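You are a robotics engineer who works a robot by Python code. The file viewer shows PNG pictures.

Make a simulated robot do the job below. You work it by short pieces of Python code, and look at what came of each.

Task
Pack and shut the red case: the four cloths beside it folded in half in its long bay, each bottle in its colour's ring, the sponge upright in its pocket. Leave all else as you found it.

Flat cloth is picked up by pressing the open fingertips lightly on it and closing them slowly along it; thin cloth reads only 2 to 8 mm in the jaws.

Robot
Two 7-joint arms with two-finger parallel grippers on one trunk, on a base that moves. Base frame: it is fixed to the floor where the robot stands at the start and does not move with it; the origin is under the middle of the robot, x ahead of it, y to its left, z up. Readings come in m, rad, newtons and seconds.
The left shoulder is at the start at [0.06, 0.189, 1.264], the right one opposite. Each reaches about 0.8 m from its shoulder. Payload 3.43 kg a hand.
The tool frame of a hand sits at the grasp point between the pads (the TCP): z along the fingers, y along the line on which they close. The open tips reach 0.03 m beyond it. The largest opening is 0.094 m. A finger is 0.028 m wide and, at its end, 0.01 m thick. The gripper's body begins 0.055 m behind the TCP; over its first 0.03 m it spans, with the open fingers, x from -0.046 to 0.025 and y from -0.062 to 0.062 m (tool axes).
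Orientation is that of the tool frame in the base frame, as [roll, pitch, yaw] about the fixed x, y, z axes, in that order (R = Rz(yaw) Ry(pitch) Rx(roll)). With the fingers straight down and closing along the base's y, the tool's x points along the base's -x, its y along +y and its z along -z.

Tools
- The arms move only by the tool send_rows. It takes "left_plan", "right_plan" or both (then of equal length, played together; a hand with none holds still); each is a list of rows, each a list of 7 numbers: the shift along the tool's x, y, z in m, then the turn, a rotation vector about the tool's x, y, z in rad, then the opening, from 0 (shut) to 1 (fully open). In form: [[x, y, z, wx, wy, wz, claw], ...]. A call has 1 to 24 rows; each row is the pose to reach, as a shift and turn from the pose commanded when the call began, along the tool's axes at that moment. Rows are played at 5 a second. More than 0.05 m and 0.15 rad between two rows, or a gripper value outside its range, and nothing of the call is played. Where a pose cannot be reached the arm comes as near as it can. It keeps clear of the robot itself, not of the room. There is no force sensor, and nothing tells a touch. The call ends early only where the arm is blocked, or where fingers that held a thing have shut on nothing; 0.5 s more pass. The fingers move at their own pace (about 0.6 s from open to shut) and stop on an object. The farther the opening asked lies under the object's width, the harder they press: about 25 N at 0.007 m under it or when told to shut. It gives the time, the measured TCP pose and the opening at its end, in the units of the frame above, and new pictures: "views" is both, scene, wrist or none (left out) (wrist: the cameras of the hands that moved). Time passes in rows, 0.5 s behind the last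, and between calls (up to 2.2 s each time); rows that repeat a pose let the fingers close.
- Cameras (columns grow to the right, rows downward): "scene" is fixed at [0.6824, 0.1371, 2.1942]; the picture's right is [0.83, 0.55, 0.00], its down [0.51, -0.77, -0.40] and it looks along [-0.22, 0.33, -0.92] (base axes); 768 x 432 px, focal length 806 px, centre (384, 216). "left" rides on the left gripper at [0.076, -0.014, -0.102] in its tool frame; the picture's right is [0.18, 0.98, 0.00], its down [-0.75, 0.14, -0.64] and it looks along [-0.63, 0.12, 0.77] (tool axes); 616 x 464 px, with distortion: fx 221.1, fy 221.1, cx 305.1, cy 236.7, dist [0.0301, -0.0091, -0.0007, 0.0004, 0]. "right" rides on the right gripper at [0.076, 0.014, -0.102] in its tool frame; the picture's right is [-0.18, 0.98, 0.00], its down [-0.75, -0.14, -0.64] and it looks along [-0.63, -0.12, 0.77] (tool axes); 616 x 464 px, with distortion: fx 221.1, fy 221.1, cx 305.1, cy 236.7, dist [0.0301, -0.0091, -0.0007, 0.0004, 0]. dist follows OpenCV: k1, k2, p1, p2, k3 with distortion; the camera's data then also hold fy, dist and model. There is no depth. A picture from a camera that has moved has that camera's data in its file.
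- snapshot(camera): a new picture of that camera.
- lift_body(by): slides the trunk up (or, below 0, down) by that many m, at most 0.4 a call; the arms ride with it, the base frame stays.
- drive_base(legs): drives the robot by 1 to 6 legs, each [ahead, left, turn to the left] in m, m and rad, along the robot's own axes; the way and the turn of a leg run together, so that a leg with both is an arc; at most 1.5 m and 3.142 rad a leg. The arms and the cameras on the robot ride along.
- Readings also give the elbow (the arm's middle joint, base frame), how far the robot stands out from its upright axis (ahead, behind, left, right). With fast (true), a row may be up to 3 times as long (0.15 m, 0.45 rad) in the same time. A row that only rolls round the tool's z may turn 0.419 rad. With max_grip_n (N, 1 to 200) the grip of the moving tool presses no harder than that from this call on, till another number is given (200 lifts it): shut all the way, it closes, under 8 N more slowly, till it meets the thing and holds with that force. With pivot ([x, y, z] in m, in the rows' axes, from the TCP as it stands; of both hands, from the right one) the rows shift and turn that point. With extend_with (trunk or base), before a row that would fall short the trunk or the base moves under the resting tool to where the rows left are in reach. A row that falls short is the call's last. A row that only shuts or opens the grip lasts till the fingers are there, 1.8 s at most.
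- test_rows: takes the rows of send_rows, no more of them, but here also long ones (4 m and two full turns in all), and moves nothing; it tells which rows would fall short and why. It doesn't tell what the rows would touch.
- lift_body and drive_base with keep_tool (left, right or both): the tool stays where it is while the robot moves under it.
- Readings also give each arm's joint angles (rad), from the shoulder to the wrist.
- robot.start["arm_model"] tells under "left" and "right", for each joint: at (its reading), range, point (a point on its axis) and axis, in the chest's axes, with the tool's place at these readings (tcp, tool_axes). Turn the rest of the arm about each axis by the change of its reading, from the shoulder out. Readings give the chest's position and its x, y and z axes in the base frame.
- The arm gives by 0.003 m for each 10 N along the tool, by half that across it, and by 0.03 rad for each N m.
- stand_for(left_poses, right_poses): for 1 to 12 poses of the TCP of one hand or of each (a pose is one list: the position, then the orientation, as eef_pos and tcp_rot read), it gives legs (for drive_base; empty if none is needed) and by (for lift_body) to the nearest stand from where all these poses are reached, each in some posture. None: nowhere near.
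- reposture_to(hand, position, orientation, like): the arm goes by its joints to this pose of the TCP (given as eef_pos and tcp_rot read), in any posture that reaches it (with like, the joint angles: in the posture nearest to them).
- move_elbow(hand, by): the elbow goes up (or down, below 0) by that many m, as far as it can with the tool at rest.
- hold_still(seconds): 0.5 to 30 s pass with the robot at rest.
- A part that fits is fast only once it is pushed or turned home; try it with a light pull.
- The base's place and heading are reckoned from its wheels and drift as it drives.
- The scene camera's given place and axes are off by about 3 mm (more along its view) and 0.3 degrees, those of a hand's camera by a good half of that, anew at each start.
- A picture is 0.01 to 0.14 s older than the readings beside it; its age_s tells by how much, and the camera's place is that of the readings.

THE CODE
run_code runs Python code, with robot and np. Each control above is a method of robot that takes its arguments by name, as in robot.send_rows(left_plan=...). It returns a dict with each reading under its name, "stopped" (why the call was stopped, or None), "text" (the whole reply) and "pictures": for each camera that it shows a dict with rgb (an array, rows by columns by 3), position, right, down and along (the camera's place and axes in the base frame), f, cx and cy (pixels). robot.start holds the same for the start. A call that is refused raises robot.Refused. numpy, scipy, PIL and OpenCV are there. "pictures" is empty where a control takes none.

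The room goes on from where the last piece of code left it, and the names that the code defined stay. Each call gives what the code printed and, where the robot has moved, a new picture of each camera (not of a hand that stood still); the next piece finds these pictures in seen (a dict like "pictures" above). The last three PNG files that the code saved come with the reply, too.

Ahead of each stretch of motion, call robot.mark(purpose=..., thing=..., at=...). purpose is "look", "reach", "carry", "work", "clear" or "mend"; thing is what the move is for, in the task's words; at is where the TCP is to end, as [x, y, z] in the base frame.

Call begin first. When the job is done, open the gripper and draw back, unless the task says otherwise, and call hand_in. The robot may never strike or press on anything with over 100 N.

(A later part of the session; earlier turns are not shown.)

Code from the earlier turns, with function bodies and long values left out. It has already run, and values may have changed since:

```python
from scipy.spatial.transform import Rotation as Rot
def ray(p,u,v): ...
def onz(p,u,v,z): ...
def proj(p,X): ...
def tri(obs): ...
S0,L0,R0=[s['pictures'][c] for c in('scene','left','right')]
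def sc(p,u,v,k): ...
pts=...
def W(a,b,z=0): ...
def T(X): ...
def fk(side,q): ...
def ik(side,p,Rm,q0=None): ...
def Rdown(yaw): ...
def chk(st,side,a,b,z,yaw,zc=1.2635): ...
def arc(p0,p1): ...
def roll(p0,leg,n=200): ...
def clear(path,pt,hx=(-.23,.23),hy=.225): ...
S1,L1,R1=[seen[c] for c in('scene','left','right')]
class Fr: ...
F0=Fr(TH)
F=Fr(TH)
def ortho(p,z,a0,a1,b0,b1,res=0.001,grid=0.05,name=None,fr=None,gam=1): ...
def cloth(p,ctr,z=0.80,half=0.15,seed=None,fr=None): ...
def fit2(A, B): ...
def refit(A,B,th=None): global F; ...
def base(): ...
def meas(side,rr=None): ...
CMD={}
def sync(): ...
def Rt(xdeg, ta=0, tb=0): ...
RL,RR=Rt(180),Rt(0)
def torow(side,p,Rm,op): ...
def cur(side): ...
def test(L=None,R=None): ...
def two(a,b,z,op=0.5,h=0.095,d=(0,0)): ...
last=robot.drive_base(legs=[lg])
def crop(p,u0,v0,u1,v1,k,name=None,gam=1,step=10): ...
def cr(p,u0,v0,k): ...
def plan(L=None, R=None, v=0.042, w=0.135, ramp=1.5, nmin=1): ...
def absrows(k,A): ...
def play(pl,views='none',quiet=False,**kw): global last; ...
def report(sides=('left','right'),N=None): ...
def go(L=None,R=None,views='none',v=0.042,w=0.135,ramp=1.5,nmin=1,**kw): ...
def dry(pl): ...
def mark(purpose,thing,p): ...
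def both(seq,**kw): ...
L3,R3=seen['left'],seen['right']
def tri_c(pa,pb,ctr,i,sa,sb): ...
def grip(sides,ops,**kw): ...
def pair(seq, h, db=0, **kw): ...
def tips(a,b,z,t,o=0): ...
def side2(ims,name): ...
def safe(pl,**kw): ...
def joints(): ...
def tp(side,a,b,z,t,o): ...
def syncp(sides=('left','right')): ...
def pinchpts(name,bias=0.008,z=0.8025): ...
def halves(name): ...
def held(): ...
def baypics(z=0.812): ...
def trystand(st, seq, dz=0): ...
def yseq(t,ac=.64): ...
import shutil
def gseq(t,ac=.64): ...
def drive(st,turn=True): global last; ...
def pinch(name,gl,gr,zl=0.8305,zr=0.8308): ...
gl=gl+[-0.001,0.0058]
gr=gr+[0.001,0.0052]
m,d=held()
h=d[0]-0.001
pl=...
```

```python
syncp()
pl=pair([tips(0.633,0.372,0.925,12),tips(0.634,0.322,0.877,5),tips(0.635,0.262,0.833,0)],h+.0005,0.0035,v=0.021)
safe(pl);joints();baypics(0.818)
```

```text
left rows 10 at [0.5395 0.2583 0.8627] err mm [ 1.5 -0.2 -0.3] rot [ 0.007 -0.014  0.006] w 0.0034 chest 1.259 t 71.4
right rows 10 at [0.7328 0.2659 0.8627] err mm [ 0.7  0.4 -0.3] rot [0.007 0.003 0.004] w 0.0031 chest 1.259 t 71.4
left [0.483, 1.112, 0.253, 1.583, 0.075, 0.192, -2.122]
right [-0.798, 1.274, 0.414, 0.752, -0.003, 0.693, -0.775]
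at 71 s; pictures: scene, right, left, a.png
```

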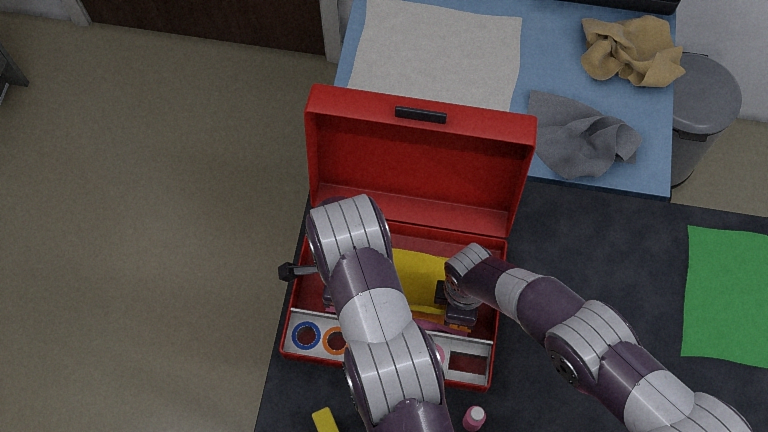

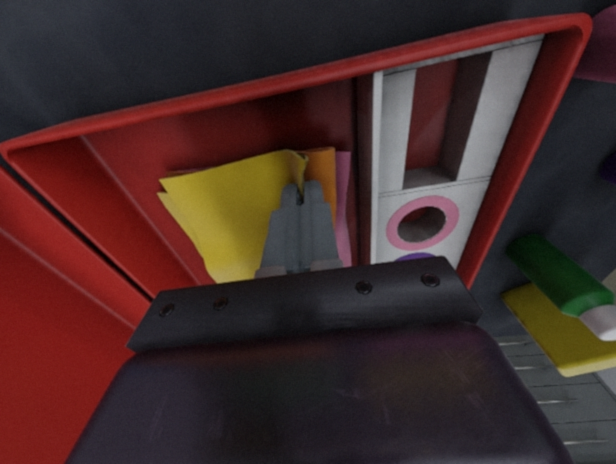

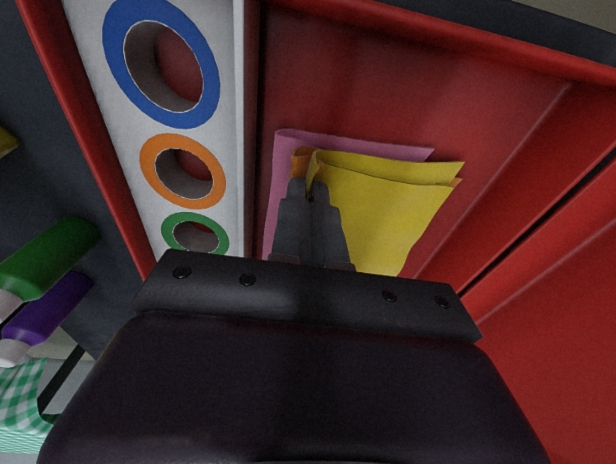

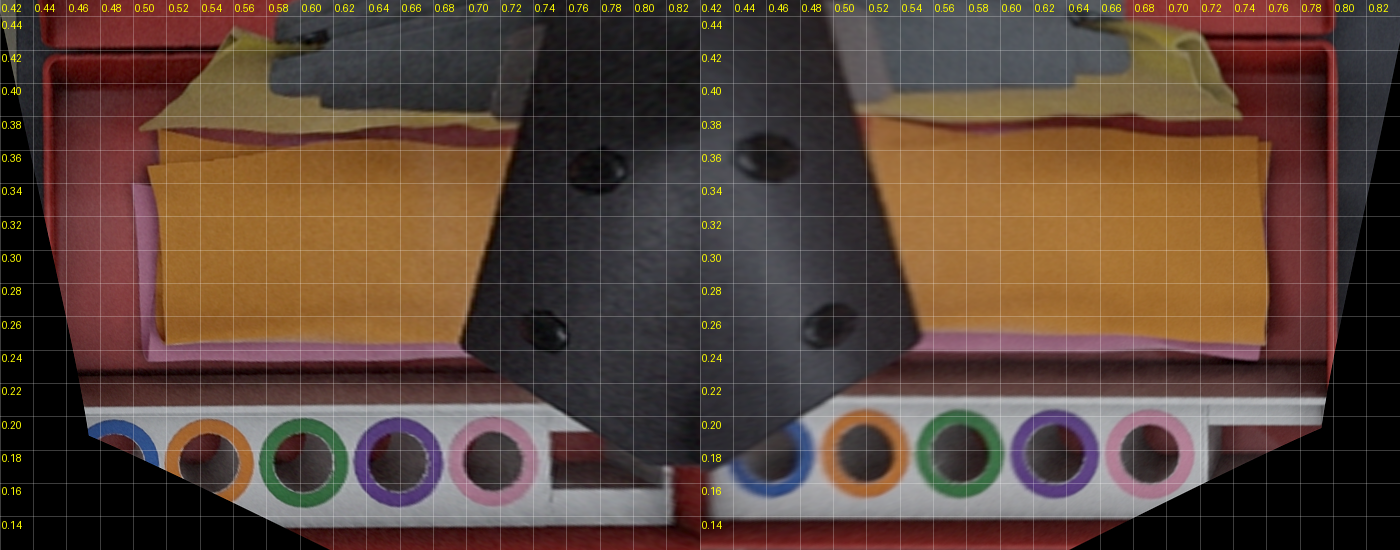

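```python
mark("clear","yellow cloth",[0.55,0.262,0.945])
pl=pair([tips(0.635,0.259,0.832,0,.17),tips(0.635,0.256,0.865,0,.22),tips(0.65,0.256,0.918,0,.35)],h+.0005,0.0035,v=[0.003,0.02,0.035])
safe(pl)
```

```text
left rows 6 at [0.5567 0.2536 0.9477] err mm [ 3.7  1.1 -0.3] rot [-0.002 -0.007  0.006] w 0.0333 chest 1.259 t 73.9
right rows 6 at [0.7506 0.2592 0.9468] err mm [ 3.6 -0.3 -1.2] rot [ 0.002 -0.002  0.004] w 0.033 chest 1.259 t 73.9
at 74 s; pictures: scene, right, left
```

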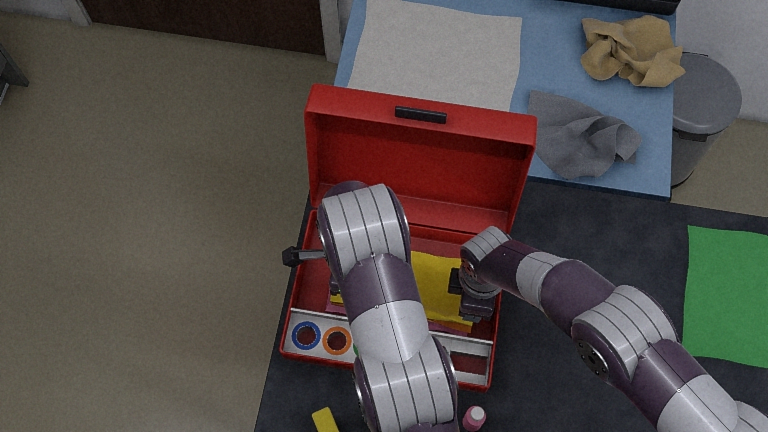

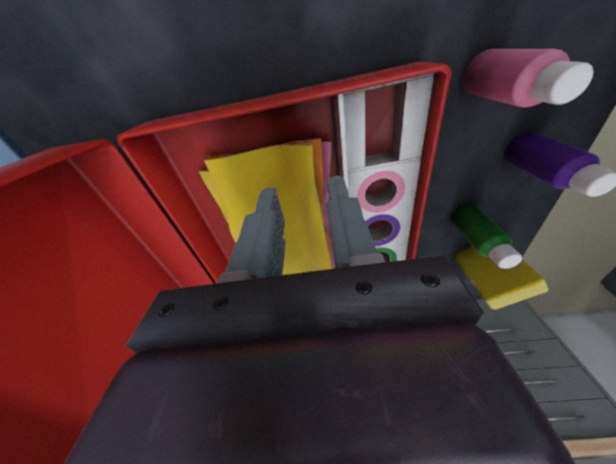

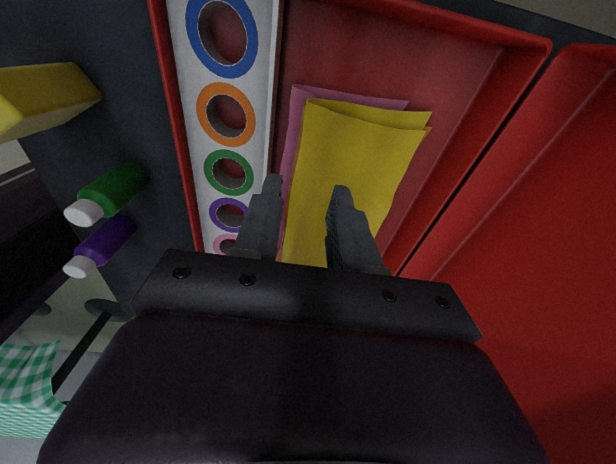

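```python
baypics(0.82);shutil.copy('a.png','b.png')
bs=[]
for uv in((447,200),(590,345),(470,128),(610,180)):
    o,dd=ray(R3,*uv);o=F.T(o);dd=F.R.T@dd
    for a in(0.85-.12,0.85+.12): 
        X=o+dd*(a-o[0])/dd[0];print(uv,X)
```

```text
(447, 200) [ 0.73   -0.2715  0.4284]
(447, 200) [ 0.97   -0.0687  0.759 ]
(590, 345) [ 0.73   -0.2768  0.8571]
(590, 345) [ 0.97  -0.071  0.945]
(470, 128) [ 0.73   -0.6121 -0.1003]
(470, 128) [ 0.97   -0.2164  0.5297]
(610, 180) [ 0.73   -0.6694  0.4529]
(610, 180) [ 0.97   -0.2413  0.7697]
at 74 s; pictures: a.png, b.png
```

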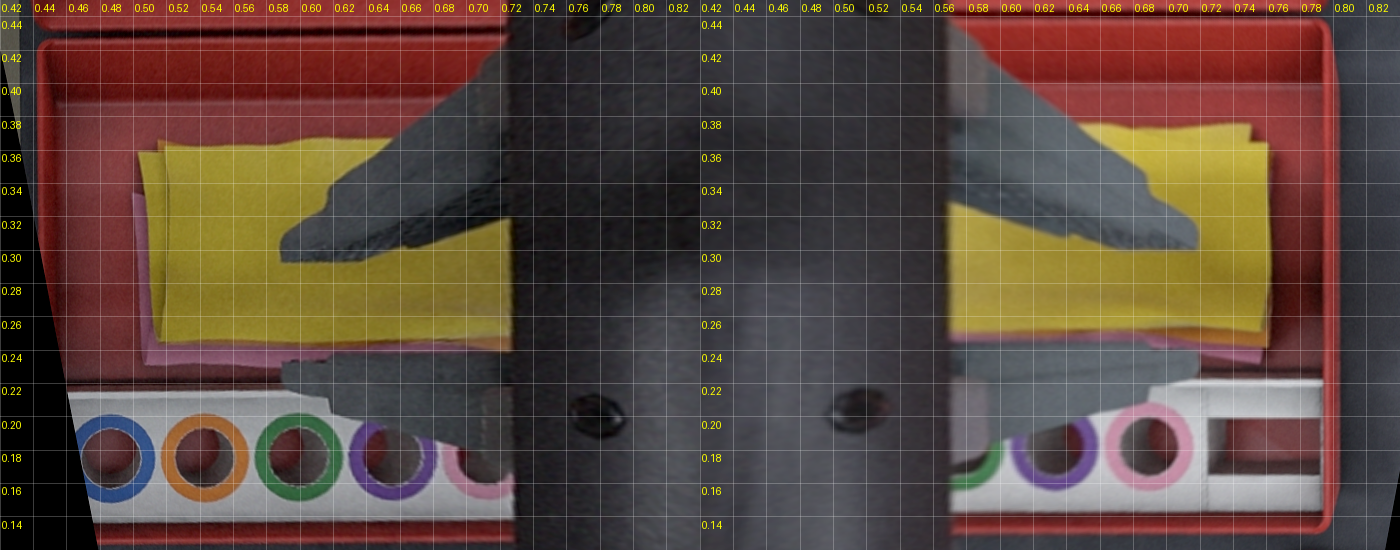

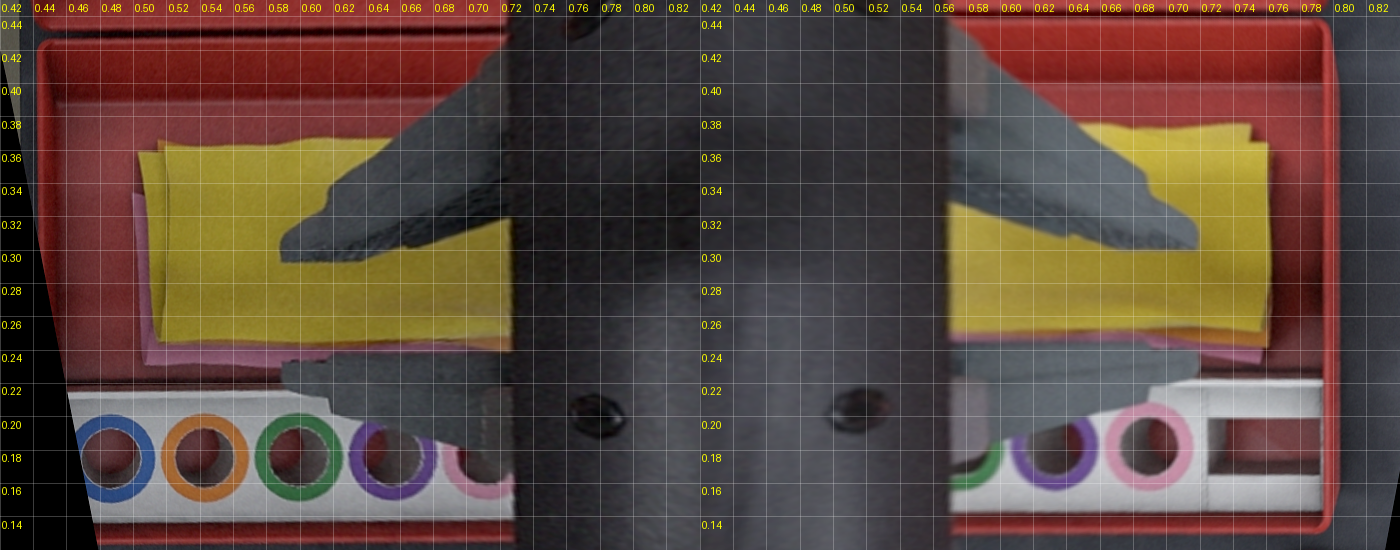

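```python
mark("reach","green cloth",[1.165,0.395,0.832])
drive((0.997,-0.062,np.pi/2),turn=False)
print(cur('left')[0],cur('right')[0])
pl=plan([([0.88,0.355,0.95],RL,.42),([1.08,0.375,0.925],RL,.48),([1.163,0.39,0.885],RL,.5)],[([1.075,0.36,0.95],RR,.42),([1.275,0.38,0.925],RR,.48),([1.357,0.395,0.885],RR,.5)])
if not last['stopped']: safe(pl);joints()
```

```text
leg [ 0.09  -0.088  0.   ] base [ 0.9977 -0.0615  1.5641] None {}
[0.6456 0.3465 0.9481] [0.84   0.3521 0.9465]
left rows 15 at [1.1623 0.3925 0.8878] err mm [-0.7  2.5  2.8] rot [-0.004 -0.002  0.005] w 0.0454 chest 1.259 t 79.6
right rows 15 at [1.3563 0.3964 0.8856] err mm [-0.7  1.4  0.6] rot [ 0.001 -0.003  0.004] w 0.0451 chest 1.259 t 79.6
left [-0.733, 1.41, 0.028, 0.969, 0.005, 0.735, -0.838]
right [0.403, 0.904, 0.663, 1.14, -0.009, 0.431, -1.97]
at 80 s; pictures: scene, right, left
```

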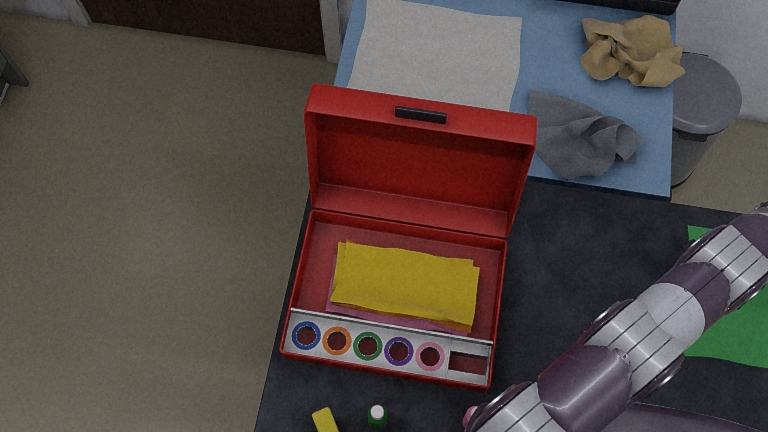

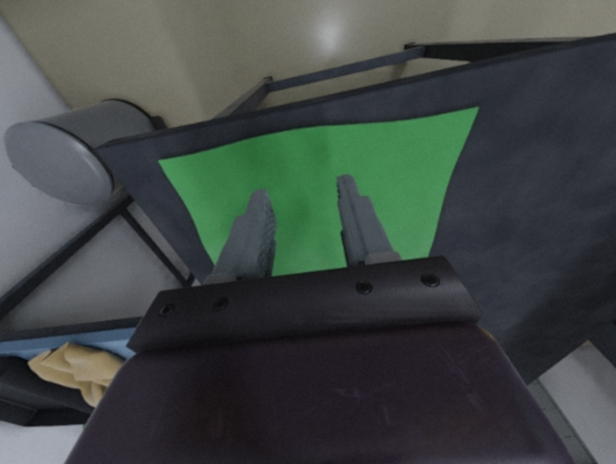

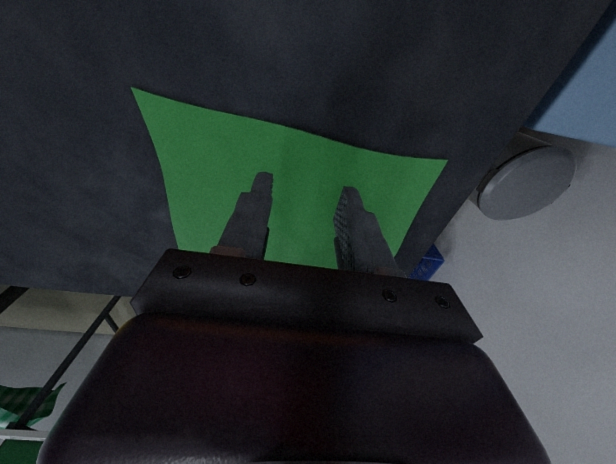

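```python
gl,gr=pinchpts('green',bias=0);print(gl,gr)
```

```text
L [1.131  0.2619] [1.1353 0.5075] 0.2455833333333332 R [1.3788 0.2661] [1.3845 0.5158] 0.2496666666666667
[1.1641 0.3847] [1.3566 0.3909]
at 80 s; pictures: a.png
```

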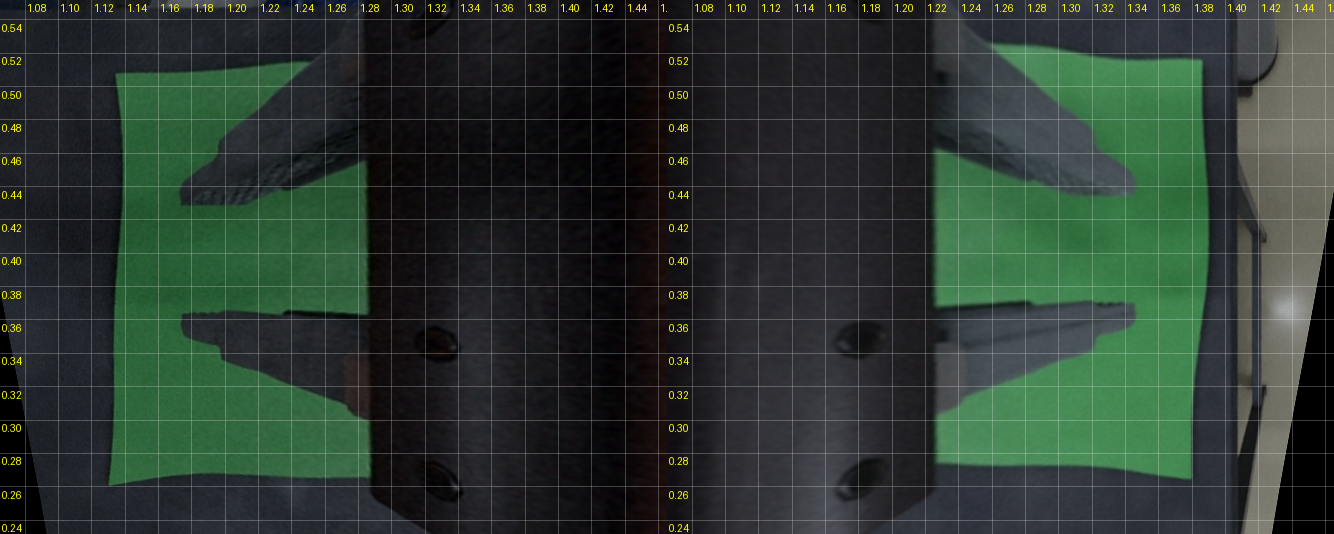

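```python
gl=gl+[-0.001,0.006];gr=gr+[0.001,0.0035]
pinch('green',gl,gr,0.830,0.8312)
```

```text
left rows 6 at [1.1634 0.391  0.8325] err mm [0.3 0.3 2.5] rot [-0.002 -0.002  0.005] w 0.0454 chest 1.2594 t 81.1
right rows 6 at [1.3573 0.3948 0.8335] err mm [-0.3  0.4  2.3] rot [ 0.002 -0.003  0.004] w 0.0451 chest 1.2594 t 81.1
left rows 1 at [1.164  0.3915 0.8325] err mm [0.9 0.8 2.5] rot [-0.    -0.009  0.005] w 0.0034 chest 1.2591 t 82.9
right rows 1 at [1.3575 0.3968 0.8336] err mm [-0.2  2.4  2.4] rot [ 0.007 -0.004  0.009] w 0.0031 chest 1.2591 t 82.9
at 83 s; pictures: scene, right, left
```

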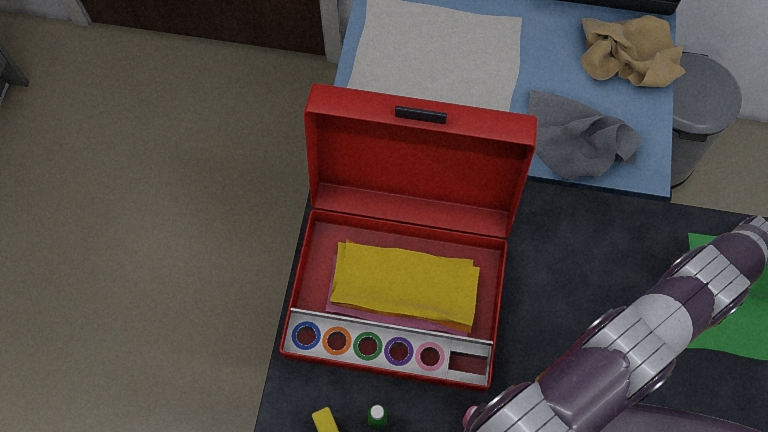

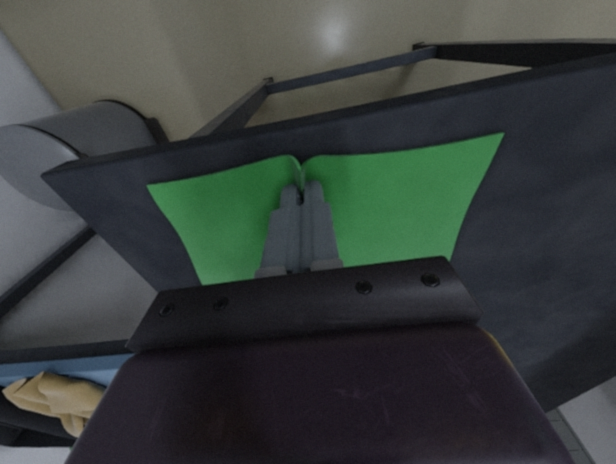

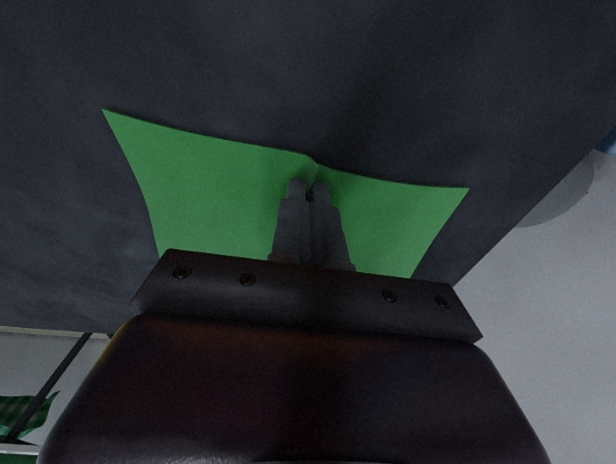

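```python
halves('green');m,d=held();print(m,d);h=d[0]-0.0005
syncp()
def pair2(seq,h,db,f=0.5,**kw):
    # seq of fingertip (a,b,z,tilt[,open]); the left hand leans less
    return plan([tp('left',x[0]-h,x[1]-db,x[2],x[3]*f,x[4] if len(x)>4 else 0) for x in seq],[tp('right',x[0]+h,x[1]+db,x[2],x[3],x[4] if len(x)>4 else 0) for x in seq],**kw)
mark("carry","green cloth",[0.54,0.26,0.865])
pl=pair2([(m[0],m[1]-.002,0.87,0),(m[0]-.02,m[1]-.012,0.95,2),(1.13,0.365,0.99,4),(0.92,0.35,1.003,7),(0.72,0.355,1.003,13),(0.647,0.376,.98,14),(0.639,0.383,0.955,14)],h,0.0028,v=[0.027,0.035,0.044,0.046,0.042,0.032,0.022])
safe(pl);joints()
```

```text
left near 0.1131 far 0.1015
right near 0.1148 far 0.0992
[1.2607 0.3942 0.8331] [0.0967 0.0027 0.0005]
left rows 23 at [0.5402 0.3713 0.979 ] err mm [-2.5 -5.2 -5.8] rot [-0.003 -0.     0.006] w 0.0034 chest 1.2592 t 88.0
right rows 23 at [0.7324 0.3728 0.9831] err mm [-2.8 -5.8 -1. ] rot [-0.002 -0.     0.003] w 0.0031 chest 1.2592 t 88.0
left [0.656, 0.833, 0.283, 1.527, 0.182, 0.407, -2.384]
right [-0.951, 1.176, 0.297, 0.675, -0.26, 0.866, -0.466]
at 88 s; pictures: scene, right, left
```

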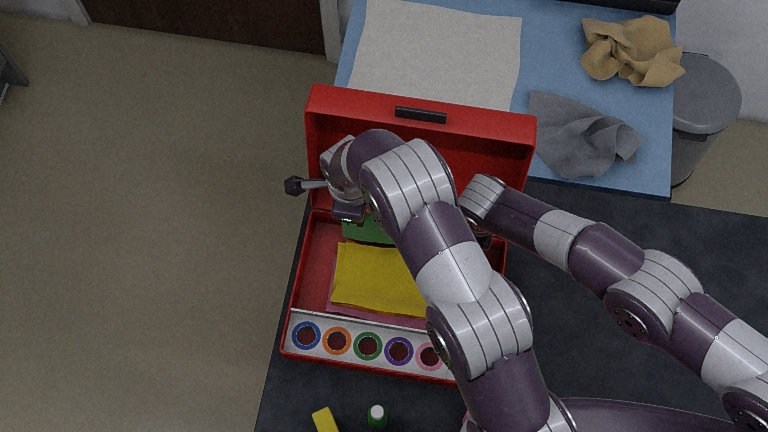

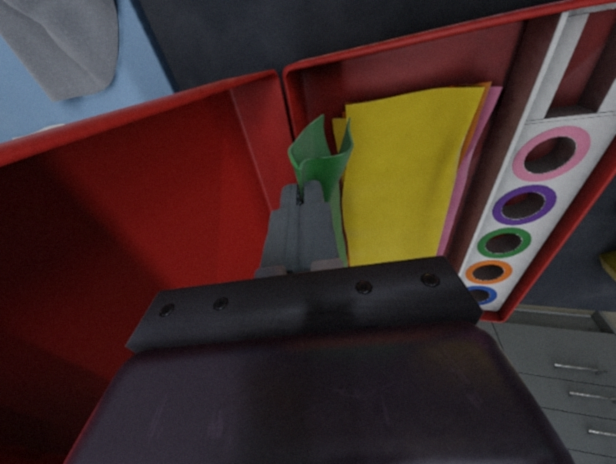

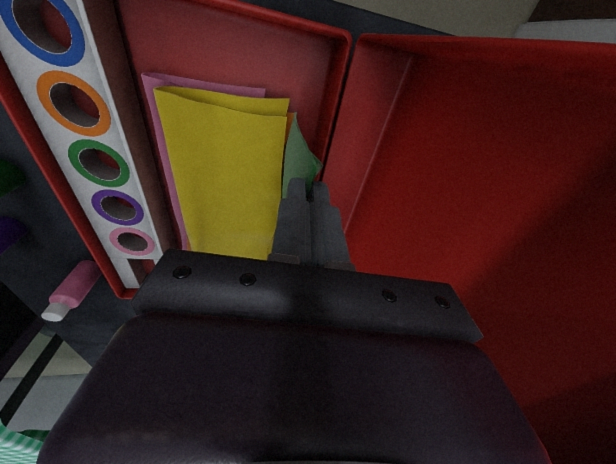

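```python
side2([crop(seen['left'],255,95,365,215,6,gam=.6),crop(seen['right'],265,95,375,215,6,gam=.6)],'b.png');baypics(0.85)
```

```text
at 88 s; pictures: b.png, a.png
```

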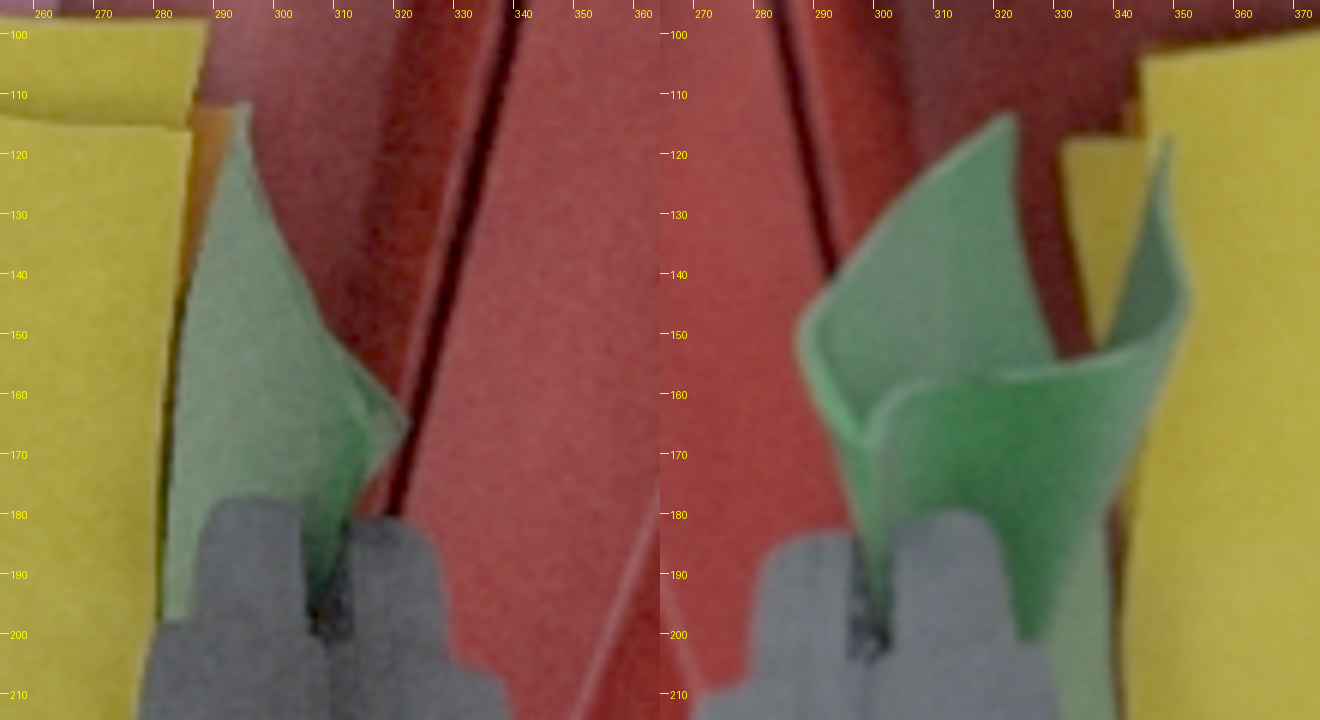

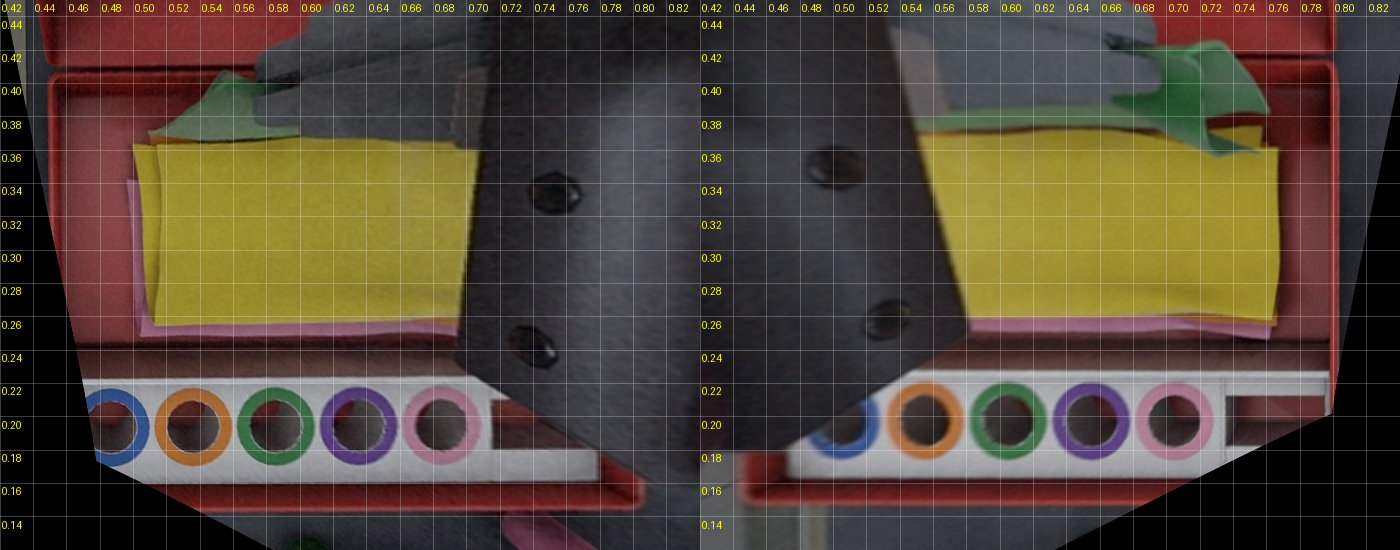

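```python
syncp()
pl=pair2([(0.636,0.378,0.928,12),(0.635,0.322,0.882,5),(0.635,0.259,0.84,0)],h+.0005,0.003,v=0.021)
safe(pl);joints()
```

```text
left rows 10 at [0.5399 0.2556 0.8695] err mm [ 1.7 -0.4 -0.5] rot [-0.002 -0.002  0.01 ] w 0.0034 chest 1.2591 t 91.1
right rows 10 at [0.7324 0.2628 0.8684] err mm [ 0.7  0.8 -1.6] rot [0.004 0.    0.006] w 0.0031 chest 1.2591 t 91.1
left [0.808, 1.004, 0.386, 1.614, -0.003, 0.138, -2.367]
right [-1.047, 1.328, 0.356, 0.688, -0.005, 0.764, -0.527]
at 91 s; pictures: scene, right, left
```

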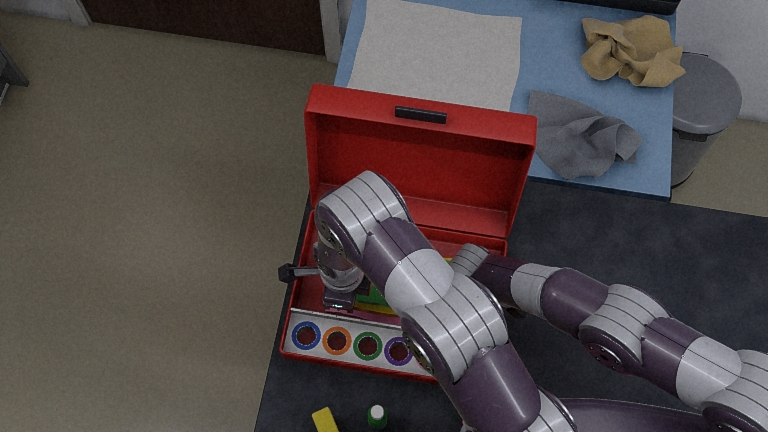

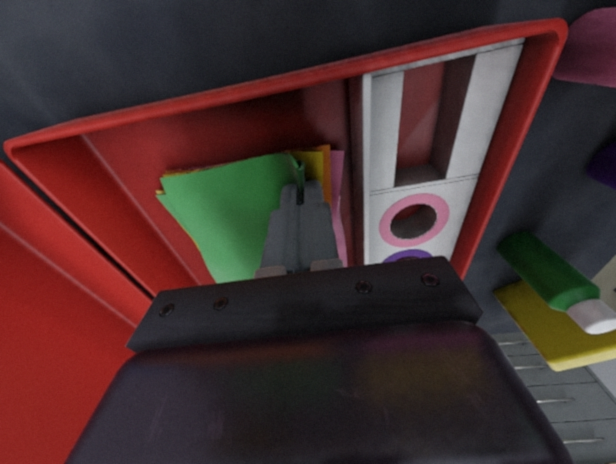

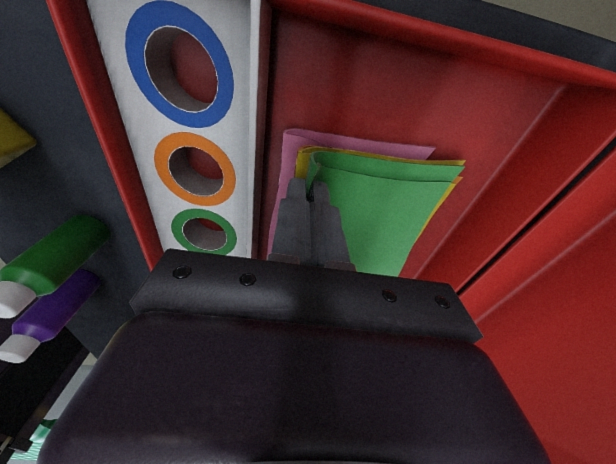

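```python
side2([crop(L0,500,245,570,315,10,gam=.6),crop(S0,385,80,455,150,10,gam=.6)],'a.png')
side2([crop(R1,300,100,470,210,5,gam=.7),crop(L1,125,125,295,235,5,gam=.7)],'b.png')
```

```text
at 91 s; pictures: a.png, b.png
```

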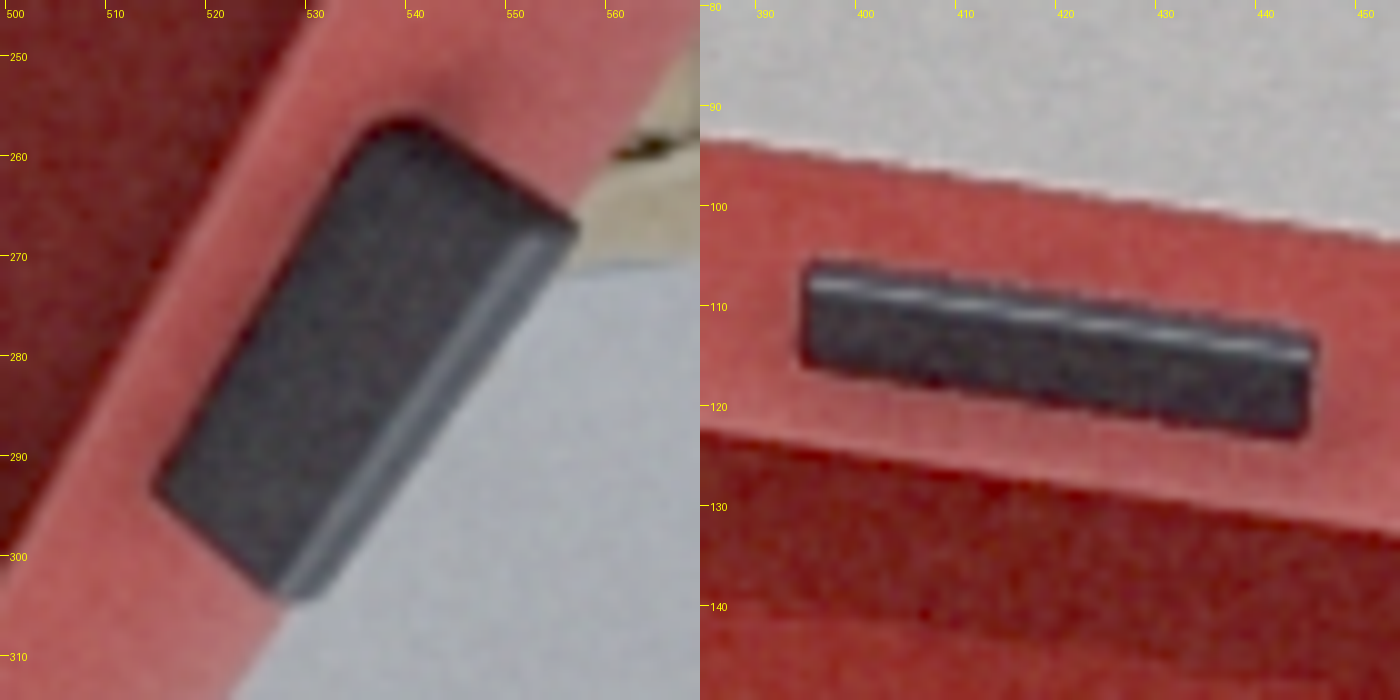

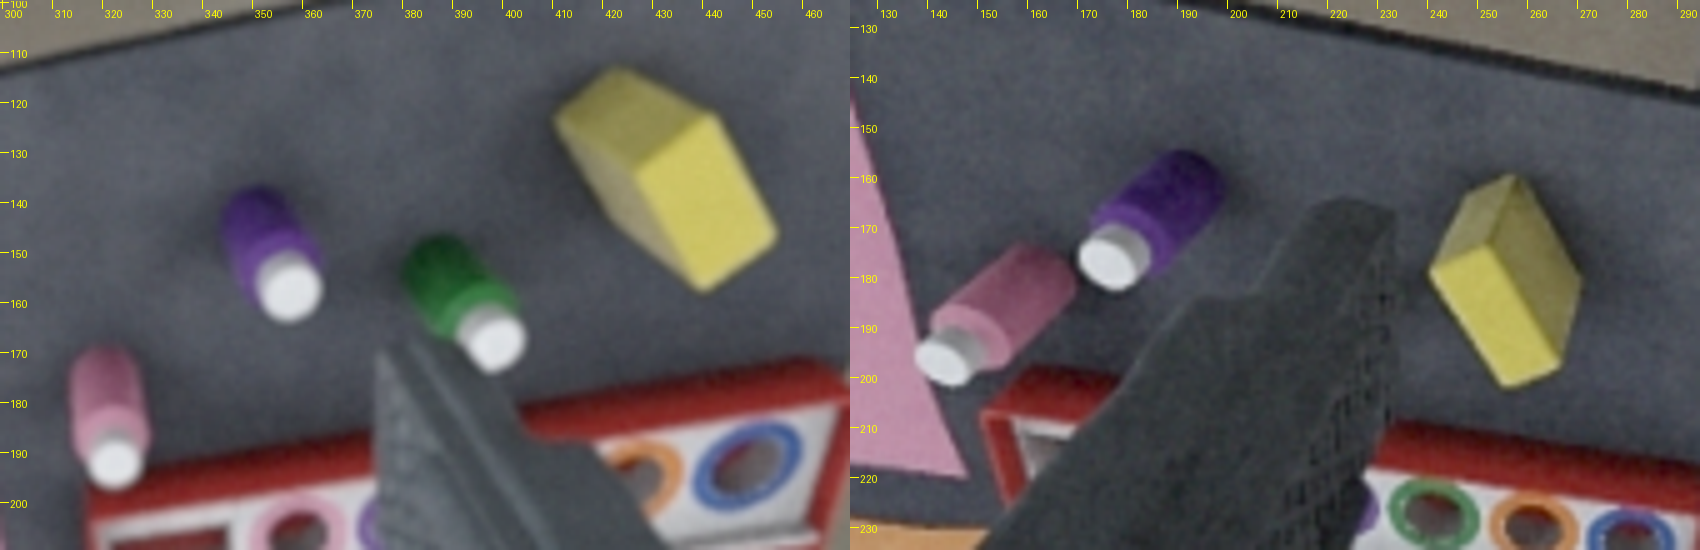

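```python
l_=cr(L0,500,245,10);s_=cr(S0,385-70,80,10)
for n,(a,b) in {'tab base L':((368,122),(801,365)),'tab base R':((151,490),(1305,438)),'tab top L back':((578,228),(806,260)),'tab top R back':((325,595),(1316,333)),'tab top R front':((270,597),(1316,365))}.items():
    X,e=tri([l_(*a),s_(*b)]);print(n,F0.T(X),e)
for n in('lidfrontL','lidfrontR','lidtopR','hingeL'):
    obs=[sc(p,*uv,k) for p,uv,k in zip((S0,L0,R0),pts[n],(2,3,3)) if uv];print(n,F0.T(tri(obs)[0]))
r_=cr(R1,300,100,5);l_=cr(L1,125-170,125,5)
for n,(a,b) in {'purple':((289,292),(1112,263)),'pink':((114,465),(942,363)),'sp1':((637,175),(1429,271)),'sp2':((713,115),(1488,243)),'sp3':((777,237),(1563,364)),'sp4':((702,292),(1505,388))}.items():
    X,e=tri([r_(*a),l_(*b)]);print(n,F.T(X),e)
print('green',F.T(onz(*r_(494,345),0.891)))
def tryR(st,seq,side='right',dz=0):
    b0=base();Rz=Rot.from_euler('z',b0[2]-st[2]).as_matrix()
    rows=[torow(side,Rz@np.array([x[0]-st[0],x[1]-st[1],x[2]-dz])+[b0[0],b0[1],0],Rz@x[3],.5) for x in seq]
    print(np.round(st,3),robot.test_rows(**{side+'_plan':rows})['text'][:330])
```

```text
tab base L [0.5907 0.4763 1.104 ] [0.0055, 0.0055]
tab base R [0.6693 0.4763 1.1047] [0.0053, 0.0053]
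tab top L back [0.5901 0.4837 1.1239] [0.0051, 0.0051]
tab top R back [0.6685 0.4845 1.1239] [0.0045, 0.0045]
tab top R front [0.6694 0.479  1.1231] [0.0049, 0.0049]
lidfrontL [0.4513 0.4676 1.0967]
lidfrontR [0.8092 0.467  1.1009]
lidtopR [0.809  0.5215 1.0916]
hingeL [0.4487 0.4072 0.8419]
purple [0.7101 0.0276 0.886 ] [0.0019, 0.0019]
pink [0.7876 0.0885 0.8887] [0.0019, 0.0019]
sp1 [0.5847 0.0073 0.8856] [0.0032, 0.0032]
sp2 [ 0.5617 -0.0085  0.8845] [0.0037, 0.0037]
sp3 [0.5279 0.0418 0.8823] [0.0034, 0.0034]
sp4 [0.552  0.0578 0.8839] [0.0033, 0.0033]
green [0.6307 0.0646 0.891 ]
at 91 s; pictures: none, as the robot has not moved
```

```python
HB,HZ=0.408,0.848
def tabpt(phi,r=0.274,e=0.018):
    f=np.radians(phi);return np.array([0.628,HB-r*np.cos(f)+e*np.sin(f),HZ+r*np.sin(f)+e*np.cos(f)])
def lidpose(phi,th):
    Q=Rt(270,th);return [*(tabpt(phi)-0.02*Q[:,2]),Q]
print(tabpt(103.2),tabpt(0))
for st in [(0.82,-0.235,np.pi/2),(0.82,-0.25,np.pi/2)]:
    tryR(st,[(.631,.065,.99,RR),(.631,.065,.88,RR),(.631,.065,.96,RR),(.594,.181,.96,RR),(.594,.181,.885,RR),(.71,.028,.96,RR),(.71,.028,.88,RR),(.647,.181,.96,RR),(.787,.09,.88,RR),(.70,.181,.96,RR),(.95,.1,1.0,RR)])
    tryR(st,[(.45,.08,.99,RL),(.556,.025,.96,Rt(125)),(.556,.025,.88,Rt(125)),(.556,.025,1.0,Rt(125)),(.765,.182,.99,RL),(.765,.182,.885,RL),(.765,.182,.99,RL)],'left')
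    tryR(st,[(.6,.2,1.05,Rt(225,10)),(.63,.40,1.2,Rt(270,35))]+[lidpose(p,35) for p in(103,90,75,60,45,30,15,0)]+[(.63,.05,.97,Rt(270,25))],'left')
```

```text
[0.628  0.4881 1.1107] [0.628 0.134 0.866]
[ 0.82  -0.235  1.571] every row is in reach
[ 0.82  -0.235  1.571] left hand would fall short: row 2, 3, 4, 5, 6, 7 (row 2: the arm would meet the other arm; short by 0.1 m and 0.768 rad; another posture of the arm reaches the last pose; with extend_with the robot looks for a place from which the rows are in reach)
[ 0.82  -0.235  1.571] left hand would fall short: row 1, 2, 7, 8, 9, 10, 11 (row 1: the arm would meet the other arm; short by 0.161 m and 0.401 rad; no clear posture reaches the last pose from here; it does with the base 0.0 m ahead and -0.1 to the left and the trunk moved by 0.15; with extend_with the robot looks for a place from which the rows are
[ 0.82  -0.25   1.571] every row is in reach
[ 0.82  -0.25   1.571] left hand would fall short: row 2, 3, 4, 5, 6, 7 (row 2: the arm would meet the other arm; short by 0.099 m and 0.768 rad; another posture of the arm reaches the last pose; with extend_with the robot looks for a place from which the rows are in reach)
[ 0.82  -0.25   1.571] left hand would fall short: row 1, 2, 8, 9, 10, 11 (row 1: the arm would meet the other arm; short by 0.155 m and 0.384 rad; the last pose is in reach with the trunk moved by -0.35 m; with extend_with the robot looks for a place from which the rows are in reach)
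at 91 s; pictures: scene
```

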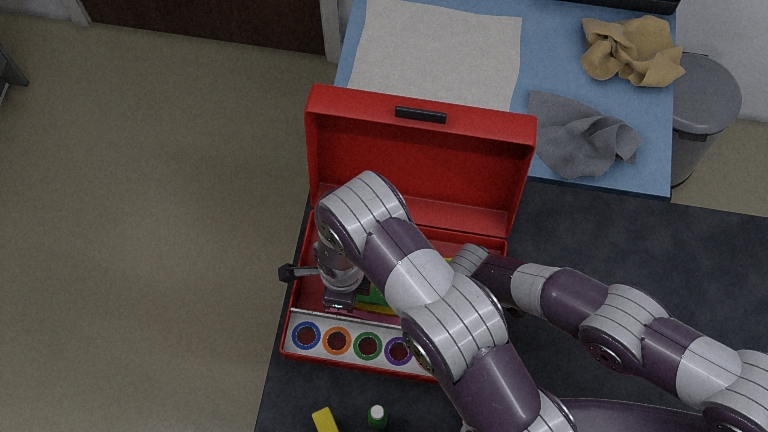

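```python
def tryL(st,seq,dz=0):
    b0=base();Rz=Rot.from_euler('z',b0[2]-st[2]).as_matrix()
    f=lambda side,x:torow(side,Rz@np.array([x[0]-st[0],x[1]-st[1],x[2]-dz])+[b0[0],b0[1],0],Rz@x[3],.5)
    rows=[f('left',x) for x in seq]
    print(np.round(st,3),dz,robot.test_rows(left_plan=[[0]*7]+rows,right_plan=[f('right',(1.05,.1,1.0,RR))]*(len(rows)+1))['text'][:430])
st=(0.82,-0.24,np.pi/2)
tryL(st,[(.45,.08,.99,RL),(.556,.025,.96,Rt(125)),(.556,.025,.88,Rt(125)),(.556,.025,1.0,Rt(125)),(.765,.182,.99,RL),(.765,.182,.885,RL),(.765,.182,.99,RL)])
for t0,t1 in((35,35),(35,25),(30,20)):
    tryL(st,[(.6,.2,1.05,Rt(225,10)),(.63,.40,1.2,Rt(270,t0))]+[lidpose(p,t1+(t0-t1)*p/103) for p in(103,90,75,60,45,30,15,0)])
for p in (103,75,45,15,0):
    x=lidpose(p,33);h_=st[2];dd=np.array(x[:2])-st[:2];Rz=Rot.from_euler('z',-h_).as_matrix()
    print(p,np.round(x[:3],3),ik('left',Rz@np.array([*dd,x[2]-1.259]),Rz@x[3],[0,1,.3,1.3,0,.1,0]))
```

```text
[ 0.82  -0.24   1.571] 0 every row is in reach
[ 0.82  -0.24   1.571] 0 every row is in reach
[ 0.82  -0.24   1.571] 0 every row is in reach
[ 0.82  -0.24   1.571] 0 every row is in reach
103 [0.628 0.476 1.128] (array([ 0.008 ,  1.0048,  0.0522,  0.9908,  0.0104,  0.5188, -0.0153]), np.float64(3.3525183101774106e-07))
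75 [0.628 0.344 1.134] (array([ 0.0106,  0.5071,  0.2523,  1.6793,  0.0518,  0.128 , -0.0597]), np.float64(2.7816552245741014e-07))
45 [0.628 0.216 1.071] (array([ 0.0152,  0.3228,  0.466 ,  2.113 , -0.0276, -0.3354,  0.0138]), np.float64(3.286240452142444e-07))
15 [0.628 0.137 0.953] (array([ 0.0206,  0.5193,  0.8499,  2.0286, -0.0162, -0.8313, -0.0058]), np.float64(4.351714758673349e-07))
0 [0.628 0.123 0.883] (array([ 0.0217,  0.8266,  0.8517,  1.8835, -0.015 , -0.9953, -0.0095]), np.float64(4.4684942155870635e-07))
at 91 s; pictures: scene
```

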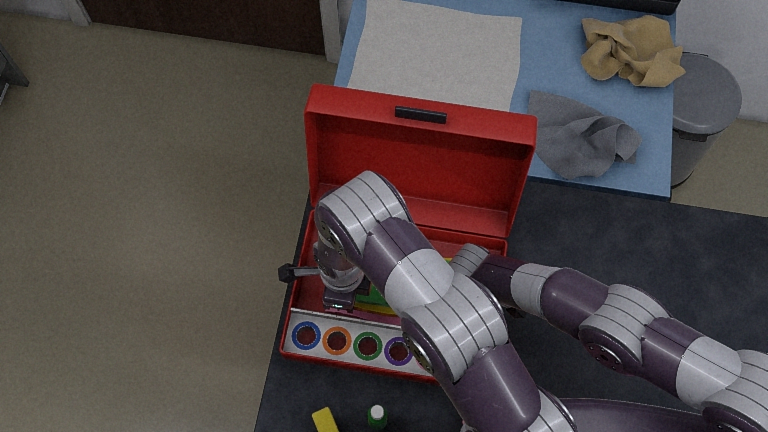

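```python
mark("clear","green cloth",[0.81,0.245,0.99])
syncp()
pl=plan([tp('left',0.539,0.253,0.839,0,.17),tp('left',0.539,0.251,0.872,0,.22),tp('left',0.545,0.245,0.92,0,.4),tp('left',0.555,0.235,0.96,0,.55)],[tp('right',0.732,0.260,0.838,0,.17),tp('right',0.732,0.258,0.872,0,.22),tp('right',0.752,0.253,0.925,0,.4),tp('right',0.81,0.245,0.96,0,.6)],v=[0.003,0.02,0.035,0.04])
if safe(pl,views='wrist'):
    P9=last['pictures']
    side2([ortho(P9[k],0.825,0.42,0.84,0.12,0.45,.0006,.02,gam=.8) for k in('left','right')],'a.png')
    mark("reach","green bottle",[0.631,0.065,0.885])
    drive((0.82,-0.24,np.pi/2),turn=False);print(cur('left')[0],cur('right')[0])
```

```text
left rows 8 at [0.5554 0.2356 0.9904] err mm [0.4 0.6 0.4] rot [-0.002 -0.007  0.008] w 0.0524 chest 1.2591 t 94.3
right rows 8 at [0.8125 0.2452 0.9899] err mm [ 2.5  0.2 -0.1] rot [ 0.001 -0.004  0.006] w 0.0564 chest 1.2591 t 94.3
leg [-0.179  0.177  0.   ] base [ 0.8204 -0.2423  1.5671] None {}
[0.3734 0.0547 0.9901] [0.6304 0.0635 0.9896]
at 97 s; pictures: scene, right, left, a.png
```

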